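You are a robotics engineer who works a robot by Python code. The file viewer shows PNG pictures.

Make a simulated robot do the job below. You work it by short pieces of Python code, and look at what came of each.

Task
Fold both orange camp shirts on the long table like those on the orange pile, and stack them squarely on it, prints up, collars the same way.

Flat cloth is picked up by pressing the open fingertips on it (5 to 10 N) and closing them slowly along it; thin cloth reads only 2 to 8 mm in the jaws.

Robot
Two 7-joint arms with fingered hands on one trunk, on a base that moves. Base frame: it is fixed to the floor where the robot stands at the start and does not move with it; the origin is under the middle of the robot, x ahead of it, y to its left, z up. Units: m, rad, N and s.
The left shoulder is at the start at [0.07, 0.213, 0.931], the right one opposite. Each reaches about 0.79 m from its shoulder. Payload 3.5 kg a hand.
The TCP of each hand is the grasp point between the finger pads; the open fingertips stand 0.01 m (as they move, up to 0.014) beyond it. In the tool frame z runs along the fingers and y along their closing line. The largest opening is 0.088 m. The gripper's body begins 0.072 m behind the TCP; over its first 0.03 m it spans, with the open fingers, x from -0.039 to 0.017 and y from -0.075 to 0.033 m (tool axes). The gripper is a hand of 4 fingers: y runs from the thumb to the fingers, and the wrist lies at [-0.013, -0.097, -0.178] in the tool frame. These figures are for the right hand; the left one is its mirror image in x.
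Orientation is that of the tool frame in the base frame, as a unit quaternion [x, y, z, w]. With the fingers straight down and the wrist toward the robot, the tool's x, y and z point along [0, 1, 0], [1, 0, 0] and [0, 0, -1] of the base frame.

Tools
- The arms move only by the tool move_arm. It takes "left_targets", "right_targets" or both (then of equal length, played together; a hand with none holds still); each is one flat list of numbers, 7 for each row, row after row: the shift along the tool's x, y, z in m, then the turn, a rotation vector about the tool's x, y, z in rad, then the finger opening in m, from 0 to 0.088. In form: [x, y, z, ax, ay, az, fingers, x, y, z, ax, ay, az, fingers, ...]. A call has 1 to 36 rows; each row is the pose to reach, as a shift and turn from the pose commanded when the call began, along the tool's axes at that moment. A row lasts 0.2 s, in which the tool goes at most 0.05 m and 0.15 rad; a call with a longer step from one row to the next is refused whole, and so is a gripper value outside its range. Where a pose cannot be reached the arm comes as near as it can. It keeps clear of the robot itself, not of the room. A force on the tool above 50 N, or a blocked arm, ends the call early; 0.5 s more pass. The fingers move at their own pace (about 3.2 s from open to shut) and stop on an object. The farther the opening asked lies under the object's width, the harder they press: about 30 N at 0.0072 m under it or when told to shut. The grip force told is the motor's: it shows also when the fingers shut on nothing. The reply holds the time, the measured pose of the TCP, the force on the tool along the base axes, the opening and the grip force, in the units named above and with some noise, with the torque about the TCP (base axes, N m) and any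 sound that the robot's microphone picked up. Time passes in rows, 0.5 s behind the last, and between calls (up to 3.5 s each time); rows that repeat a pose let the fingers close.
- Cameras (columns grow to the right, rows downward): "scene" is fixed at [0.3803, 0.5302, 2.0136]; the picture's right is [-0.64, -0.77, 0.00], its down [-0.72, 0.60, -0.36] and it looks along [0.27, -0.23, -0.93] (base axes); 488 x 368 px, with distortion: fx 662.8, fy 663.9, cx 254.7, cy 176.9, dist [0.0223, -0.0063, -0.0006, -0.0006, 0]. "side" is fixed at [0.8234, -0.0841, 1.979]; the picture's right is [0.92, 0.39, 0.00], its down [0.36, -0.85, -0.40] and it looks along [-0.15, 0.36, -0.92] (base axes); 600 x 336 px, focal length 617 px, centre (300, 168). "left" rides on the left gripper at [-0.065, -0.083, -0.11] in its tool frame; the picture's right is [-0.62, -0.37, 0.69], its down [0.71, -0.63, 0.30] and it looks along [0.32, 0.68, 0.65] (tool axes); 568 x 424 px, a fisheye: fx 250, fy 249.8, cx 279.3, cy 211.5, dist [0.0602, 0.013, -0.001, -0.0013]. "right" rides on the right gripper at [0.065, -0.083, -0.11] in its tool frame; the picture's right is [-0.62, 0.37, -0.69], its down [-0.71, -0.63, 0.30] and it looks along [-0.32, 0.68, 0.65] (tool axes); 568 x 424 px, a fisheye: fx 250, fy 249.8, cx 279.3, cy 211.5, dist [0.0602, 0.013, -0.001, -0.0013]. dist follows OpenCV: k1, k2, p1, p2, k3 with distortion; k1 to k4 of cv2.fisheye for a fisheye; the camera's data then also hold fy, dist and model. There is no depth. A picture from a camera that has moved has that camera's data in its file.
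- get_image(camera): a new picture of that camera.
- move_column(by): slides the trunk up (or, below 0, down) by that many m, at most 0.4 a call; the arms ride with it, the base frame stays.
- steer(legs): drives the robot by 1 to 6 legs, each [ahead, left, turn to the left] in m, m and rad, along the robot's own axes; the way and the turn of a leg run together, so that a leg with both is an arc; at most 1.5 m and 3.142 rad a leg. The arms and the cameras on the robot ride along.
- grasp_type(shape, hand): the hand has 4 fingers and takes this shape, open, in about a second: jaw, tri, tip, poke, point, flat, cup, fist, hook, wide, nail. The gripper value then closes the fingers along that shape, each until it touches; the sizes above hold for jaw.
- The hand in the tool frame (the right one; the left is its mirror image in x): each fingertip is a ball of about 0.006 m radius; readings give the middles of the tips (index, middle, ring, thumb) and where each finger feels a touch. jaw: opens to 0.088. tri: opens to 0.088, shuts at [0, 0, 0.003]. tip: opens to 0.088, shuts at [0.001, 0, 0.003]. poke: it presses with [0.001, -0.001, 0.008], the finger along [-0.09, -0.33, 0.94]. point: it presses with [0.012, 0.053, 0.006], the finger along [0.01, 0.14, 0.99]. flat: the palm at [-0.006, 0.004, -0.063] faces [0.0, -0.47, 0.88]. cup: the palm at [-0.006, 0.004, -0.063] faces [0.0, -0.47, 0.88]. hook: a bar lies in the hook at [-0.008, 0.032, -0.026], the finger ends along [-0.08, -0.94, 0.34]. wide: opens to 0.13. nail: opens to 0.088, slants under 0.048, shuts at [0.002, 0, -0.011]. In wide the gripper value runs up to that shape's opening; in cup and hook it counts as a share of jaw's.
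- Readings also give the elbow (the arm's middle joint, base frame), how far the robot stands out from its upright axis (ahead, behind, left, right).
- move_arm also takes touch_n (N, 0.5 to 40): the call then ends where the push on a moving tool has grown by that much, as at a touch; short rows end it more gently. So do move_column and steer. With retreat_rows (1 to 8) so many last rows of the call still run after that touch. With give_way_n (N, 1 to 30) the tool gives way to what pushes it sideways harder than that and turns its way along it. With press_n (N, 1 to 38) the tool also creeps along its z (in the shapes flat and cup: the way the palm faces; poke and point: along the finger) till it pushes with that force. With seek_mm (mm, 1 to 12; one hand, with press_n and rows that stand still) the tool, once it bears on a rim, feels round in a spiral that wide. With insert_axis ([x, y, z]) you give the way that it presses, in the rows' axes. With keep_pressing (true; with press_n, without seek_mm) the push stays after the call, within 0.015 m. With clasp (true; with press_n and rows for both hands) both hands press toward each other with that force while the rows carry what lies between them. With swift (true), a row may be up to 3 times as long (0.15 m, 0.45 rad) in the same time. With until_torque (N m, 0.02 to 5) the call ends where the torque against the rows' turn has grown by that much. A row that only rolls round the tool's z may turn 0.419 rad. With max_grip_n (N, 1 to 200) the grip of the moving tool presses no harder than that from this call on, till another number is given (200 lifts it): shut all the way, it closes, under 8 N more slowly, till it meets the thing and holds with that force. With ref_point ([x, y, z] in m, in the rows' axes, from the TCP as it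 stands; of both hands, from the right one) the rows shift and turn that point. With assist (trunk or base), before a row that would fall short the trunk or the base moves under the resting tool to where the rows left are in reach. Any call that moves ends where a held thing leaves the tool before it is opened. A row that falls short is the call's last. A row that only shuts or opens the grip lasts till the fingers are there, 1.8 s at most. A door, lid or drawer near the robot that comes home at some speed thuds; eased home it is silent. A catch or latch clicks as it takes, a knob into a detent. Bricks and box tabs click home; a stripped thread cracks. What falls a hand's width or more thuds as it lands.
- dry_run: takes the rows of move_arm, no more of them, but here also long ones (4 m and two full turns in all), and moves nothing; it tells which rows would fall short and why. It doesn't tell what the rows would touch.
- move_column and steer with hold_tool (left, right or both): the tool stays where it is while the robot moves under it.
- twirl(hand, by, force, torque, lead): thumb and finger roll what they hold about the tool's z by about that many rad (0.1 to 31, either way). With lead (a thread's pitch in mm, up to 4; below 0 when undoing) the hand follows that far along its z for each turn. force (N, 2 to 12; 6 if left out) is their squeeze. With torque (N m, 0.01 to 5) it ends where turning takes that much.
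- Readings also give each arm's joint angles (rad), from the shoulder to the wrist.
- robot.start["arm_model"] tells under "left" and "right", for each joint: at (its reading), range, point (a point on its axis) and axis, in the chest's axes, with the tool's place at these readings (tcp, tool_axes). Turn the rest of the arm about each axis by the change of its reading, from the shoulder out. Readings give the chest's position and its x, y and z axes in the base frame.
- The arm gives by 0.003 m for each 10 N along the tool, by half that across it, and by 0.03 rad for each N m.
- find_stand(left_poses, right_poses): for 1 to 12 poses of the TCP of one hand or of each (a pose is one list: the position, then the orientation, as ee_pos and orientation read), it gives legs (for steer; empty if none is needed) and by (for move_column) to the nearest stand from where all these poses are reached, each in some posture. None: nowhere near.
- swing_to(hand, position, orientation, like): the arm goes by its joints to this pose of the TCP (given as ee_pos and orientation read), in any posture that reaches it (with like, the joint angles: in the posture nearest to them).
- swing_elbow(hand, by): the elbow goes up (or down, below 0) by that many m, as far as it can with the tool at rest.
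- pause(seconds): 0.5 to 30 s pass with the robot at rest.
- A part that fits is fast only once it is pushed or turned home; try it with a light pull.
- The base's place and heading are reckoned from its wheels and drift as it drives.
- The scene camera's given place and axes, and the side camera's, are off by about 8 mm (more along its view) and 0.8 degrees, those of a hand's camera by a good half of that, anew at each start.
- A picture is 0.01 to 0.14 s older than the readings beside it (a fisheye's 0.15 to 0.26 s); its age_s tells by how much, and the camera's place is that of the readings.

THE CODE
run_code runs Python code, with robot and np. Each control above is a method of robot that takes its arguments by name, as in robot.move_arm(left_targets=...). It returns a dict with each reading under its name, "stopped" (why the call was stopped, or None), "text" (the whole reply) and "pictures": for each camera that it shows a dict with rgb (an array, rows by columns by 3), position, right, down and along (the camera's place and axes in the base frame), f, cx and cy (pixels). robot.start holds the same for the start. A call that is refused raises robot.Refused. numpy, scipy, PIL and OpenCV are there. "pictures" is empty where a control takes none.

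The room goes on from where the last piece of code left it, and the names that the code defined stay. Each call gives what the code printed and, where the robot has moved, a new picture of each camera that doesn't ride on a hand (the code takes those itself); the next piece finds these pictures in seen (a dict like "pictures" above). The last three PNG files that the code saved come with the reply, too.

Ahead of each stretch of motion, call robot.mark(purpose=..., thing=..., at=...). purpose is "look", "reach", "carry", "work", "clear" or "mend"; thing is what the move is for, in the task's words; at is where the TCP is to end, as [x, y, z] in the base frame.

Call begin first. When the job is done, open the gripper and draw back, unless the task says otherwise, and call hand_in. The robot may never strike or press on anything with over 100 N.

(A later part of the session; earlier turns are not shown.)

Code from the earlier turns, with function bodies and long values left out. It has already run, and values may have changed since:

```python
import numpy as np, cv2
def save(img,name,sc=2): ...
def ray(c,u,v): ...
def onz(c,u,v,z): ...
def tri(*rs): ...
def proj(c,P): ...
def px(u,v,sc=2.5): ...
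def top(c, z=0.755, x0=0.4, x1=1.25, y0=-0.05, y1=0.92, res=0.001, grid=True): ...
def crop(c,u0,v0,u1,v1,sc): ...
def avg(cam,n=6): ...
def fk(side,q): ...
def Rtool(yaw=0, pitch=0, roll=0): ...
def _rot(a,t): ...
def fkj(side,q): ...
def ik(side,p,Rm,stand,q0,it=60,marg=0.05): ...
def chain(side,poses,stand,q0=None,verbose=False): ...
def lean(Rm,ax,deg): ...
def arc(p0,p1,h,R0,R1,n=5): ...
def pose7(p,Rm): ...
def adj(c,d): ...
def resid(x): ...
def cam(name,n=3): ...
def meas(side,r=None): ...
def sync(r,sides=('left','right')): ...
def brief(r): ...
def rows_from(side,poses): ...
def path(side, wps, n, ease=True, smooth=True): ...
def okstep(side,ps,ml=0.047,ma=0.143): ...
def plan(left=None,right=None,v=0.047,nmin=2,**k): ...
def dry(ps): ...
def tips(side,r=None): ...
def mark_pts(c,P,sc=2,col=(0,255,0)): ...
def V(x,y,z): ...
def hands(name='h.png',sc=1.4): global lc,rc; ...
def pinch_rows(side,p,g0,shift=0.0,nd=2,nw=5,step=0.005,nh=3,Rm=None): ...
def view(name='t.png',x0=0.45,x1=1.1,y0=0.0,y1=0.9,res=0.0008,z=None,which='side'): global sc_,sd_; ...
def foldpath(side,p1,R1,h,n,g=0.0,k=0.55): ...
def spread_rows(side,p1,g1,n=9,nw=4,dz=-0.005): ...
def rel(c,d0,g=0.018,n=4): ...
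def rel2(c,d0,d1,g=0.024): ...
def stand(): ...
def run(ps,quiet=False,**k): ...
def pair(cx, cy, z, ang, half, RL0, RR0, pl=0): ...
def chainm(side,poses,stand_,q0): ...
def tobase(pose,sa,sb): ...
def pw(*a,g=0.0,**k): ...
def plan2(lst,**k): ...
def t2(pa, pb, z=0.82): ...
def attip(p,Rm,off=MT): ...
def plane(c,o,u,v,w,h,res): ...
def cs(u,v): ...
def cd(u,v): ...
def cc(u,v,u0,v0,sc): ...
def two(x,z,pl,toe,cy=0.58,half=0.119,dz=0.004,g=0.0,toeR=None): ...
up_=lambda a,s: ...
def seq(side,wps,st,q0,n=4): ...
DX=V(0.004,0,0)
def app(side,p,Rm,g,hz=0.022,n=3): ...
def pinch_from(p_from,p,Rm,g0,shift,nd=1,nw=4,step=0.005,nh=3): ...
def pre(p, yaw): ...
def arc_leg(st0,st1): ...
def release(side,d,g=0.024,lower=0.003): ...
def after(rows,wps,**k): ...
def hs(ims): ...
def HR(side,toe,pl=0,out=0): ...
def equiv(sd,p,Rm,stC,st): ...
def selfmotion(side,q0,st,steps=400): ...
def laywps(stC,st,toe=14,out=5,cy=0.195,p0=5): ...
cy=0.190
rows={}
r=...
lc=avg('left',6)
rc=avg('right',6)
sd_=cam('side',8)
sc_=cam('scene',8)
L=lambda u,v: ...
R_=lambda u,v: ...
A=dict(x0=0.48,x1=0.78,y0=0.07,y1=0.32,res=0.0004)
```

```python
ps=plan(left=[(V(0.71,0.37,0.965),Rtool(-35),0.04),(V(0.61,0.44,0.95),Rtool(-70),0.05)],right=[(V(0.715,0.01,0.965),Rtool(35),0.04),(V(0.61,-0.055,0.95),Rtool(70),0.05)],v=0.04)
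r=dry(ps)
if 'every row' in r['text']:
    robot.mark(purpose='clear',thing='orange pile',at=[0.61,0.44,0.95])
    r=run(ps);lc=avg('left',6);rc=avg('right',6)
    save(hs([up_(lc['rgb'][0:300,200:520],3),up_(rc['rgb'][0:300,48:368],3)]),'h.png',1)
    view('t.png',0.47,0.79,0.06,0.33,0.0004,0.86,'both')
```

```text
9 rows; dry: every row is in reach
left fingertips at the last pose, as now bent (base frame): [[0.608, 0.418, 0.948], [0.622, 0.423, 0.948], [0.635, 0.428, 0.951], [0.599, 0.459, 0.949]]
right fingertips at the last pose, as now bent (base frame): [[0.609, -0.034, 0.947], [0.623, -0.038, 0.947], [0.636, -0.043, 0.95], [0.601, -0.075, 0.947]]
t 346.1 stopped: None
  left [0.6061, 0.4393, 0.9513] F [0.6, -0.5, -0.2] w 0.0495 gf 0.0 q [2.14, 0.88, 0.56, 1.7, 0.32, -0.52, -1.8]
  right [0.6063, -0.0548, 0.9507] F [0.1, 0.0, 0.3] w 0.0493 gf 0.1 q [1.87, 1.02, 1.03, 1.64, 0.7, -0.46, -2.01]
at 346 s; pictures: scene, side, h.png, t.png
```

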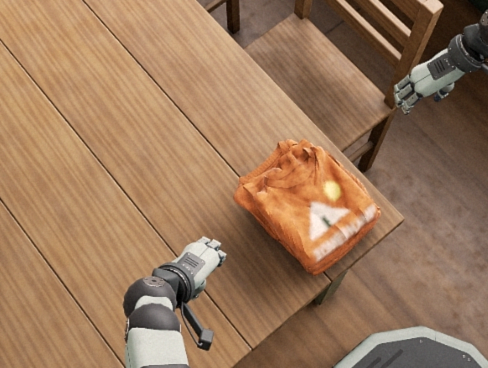

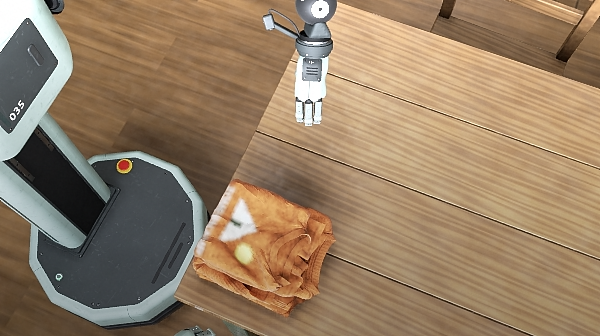

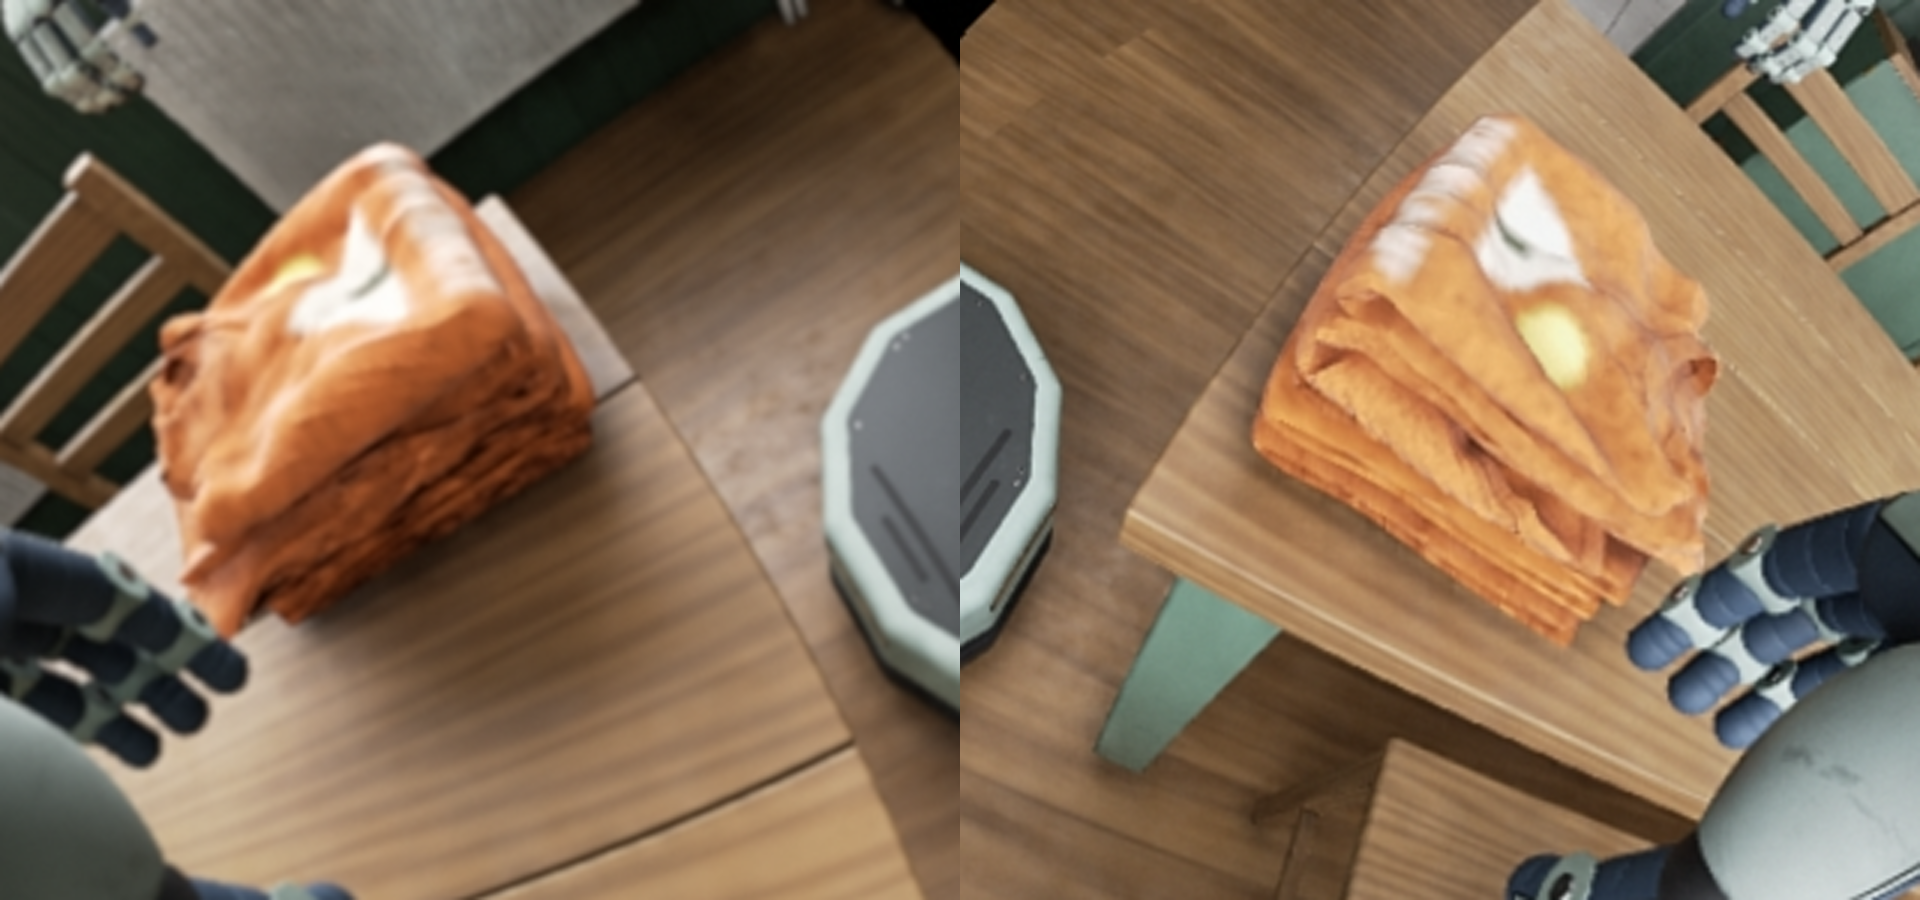

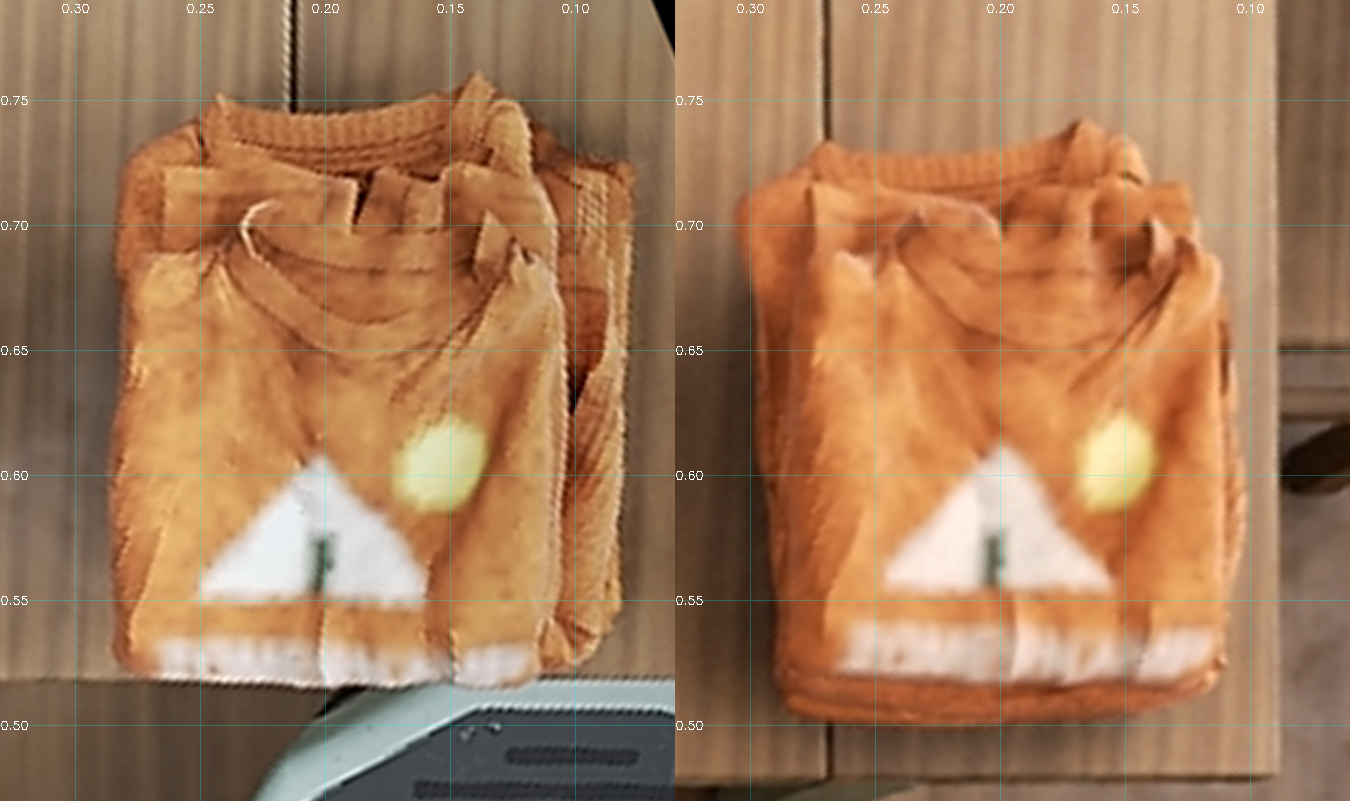

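```python
old=sd_['rgb'].astype(float)
r=robot.pause(seconds=2);sync(r);brief(r)
view('t.png',0.47,0.79,0.06,0.33,0.0004,0.86,'both')
print('change on the stack',np.abs(sd_['rgb'].astype(float)-old)[180:315,195:335].mean().round(2),'on bare table',np.abs(sd_['rgb'].astype(float)-old)[180:315,400:540].mean().round(2))
for n,a,b in[('fold L',(0.525,0.283),(0.523,0.288)),('fold R',(0.518,0.114),(0.52,0.113)),('hem L',(0.723,0.264),(0.716,0.276)),('shoulder R',(0.688,0.113),(0.688,0.114)),('tent top',(0.607,0.202),(0.611,0.2))]:
    print(n,t2(a,b,0.86))
```

```text
t 348.1 stopped: None
  left [0.6062, 0.4393, 0.9513] F [0.5, -0.5, -0.2] w 0.0495 gf 0.0 q [2.14, 0.88, 0.56, 1.7, 0.32, -0.52, -1.8]
  right [0.6063, -0.0549, 0.9507] F [0.0, 0.0, 0.1] w 0.0493 gf 0.1 q [1.87, 1.02, 1.03, 1.64, 0.7, -0.46, -2.01]
change on the stack 0.56 on bare table 0.52
fold L (array([0.523, 0.286, 0.852]), array([0.001, 0.001]))
fold R (array([0.519, 0.114, 0.863]), array([0.001, 0.001]))
hem L (array([0.722, 0.271, 0.839]), array([0.001, 0.001]))
shoulder R (array([0.688, 0.114, 0.859]), array([0., 0.]))
tent top (array([0.609, 0.201, 0.866]), array([0.001, 0.001]))
at 348 s; pictures: scene, side, t.png
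```

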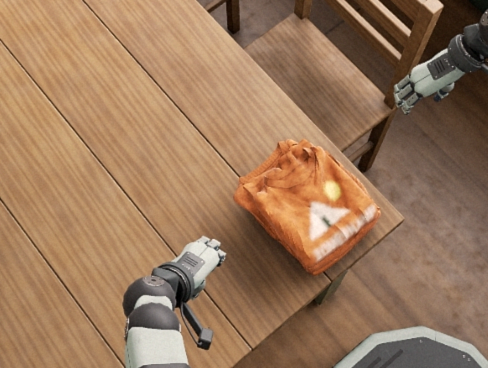

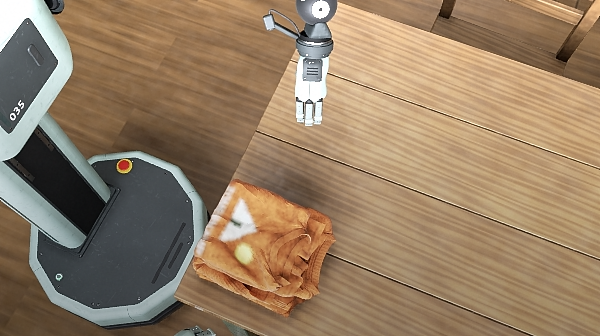

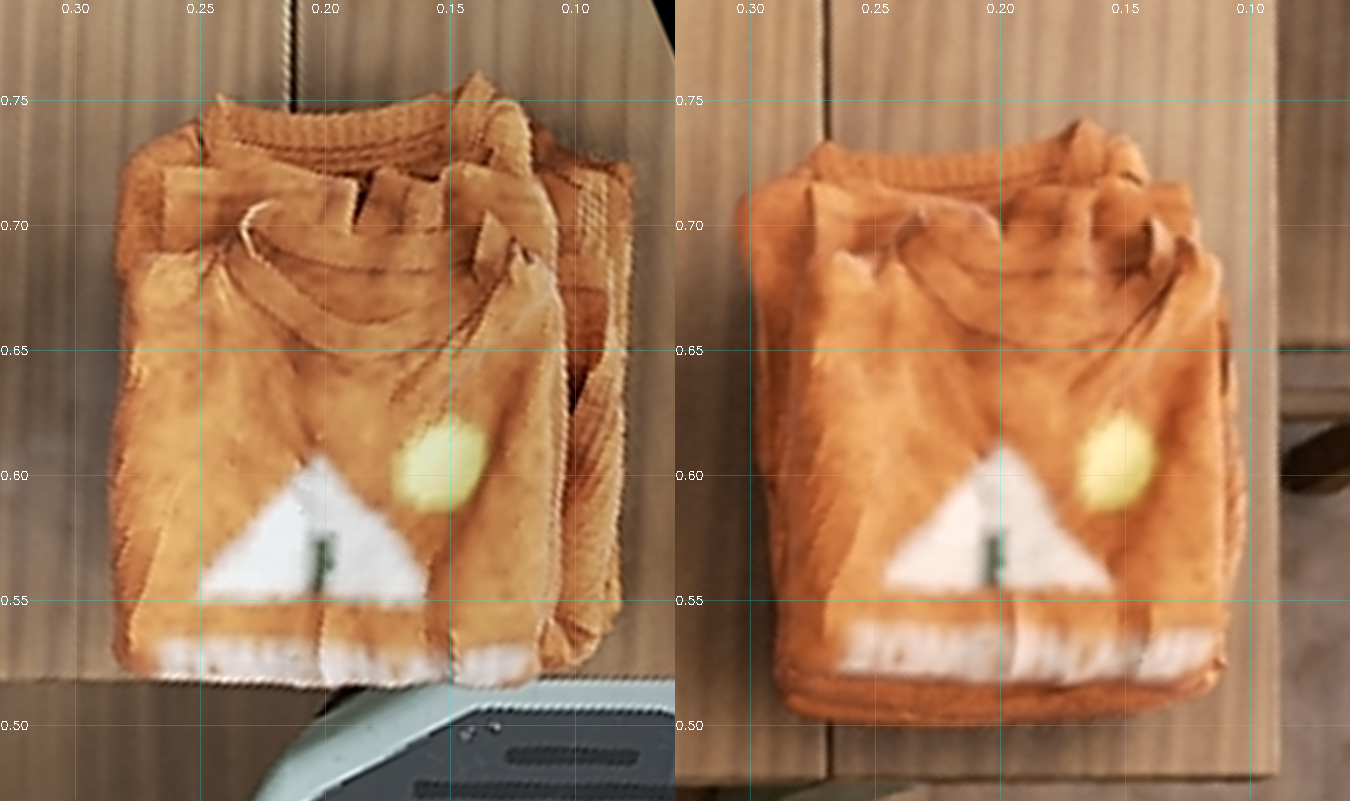

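Request:
hand_in()

```text
Handed in.
```

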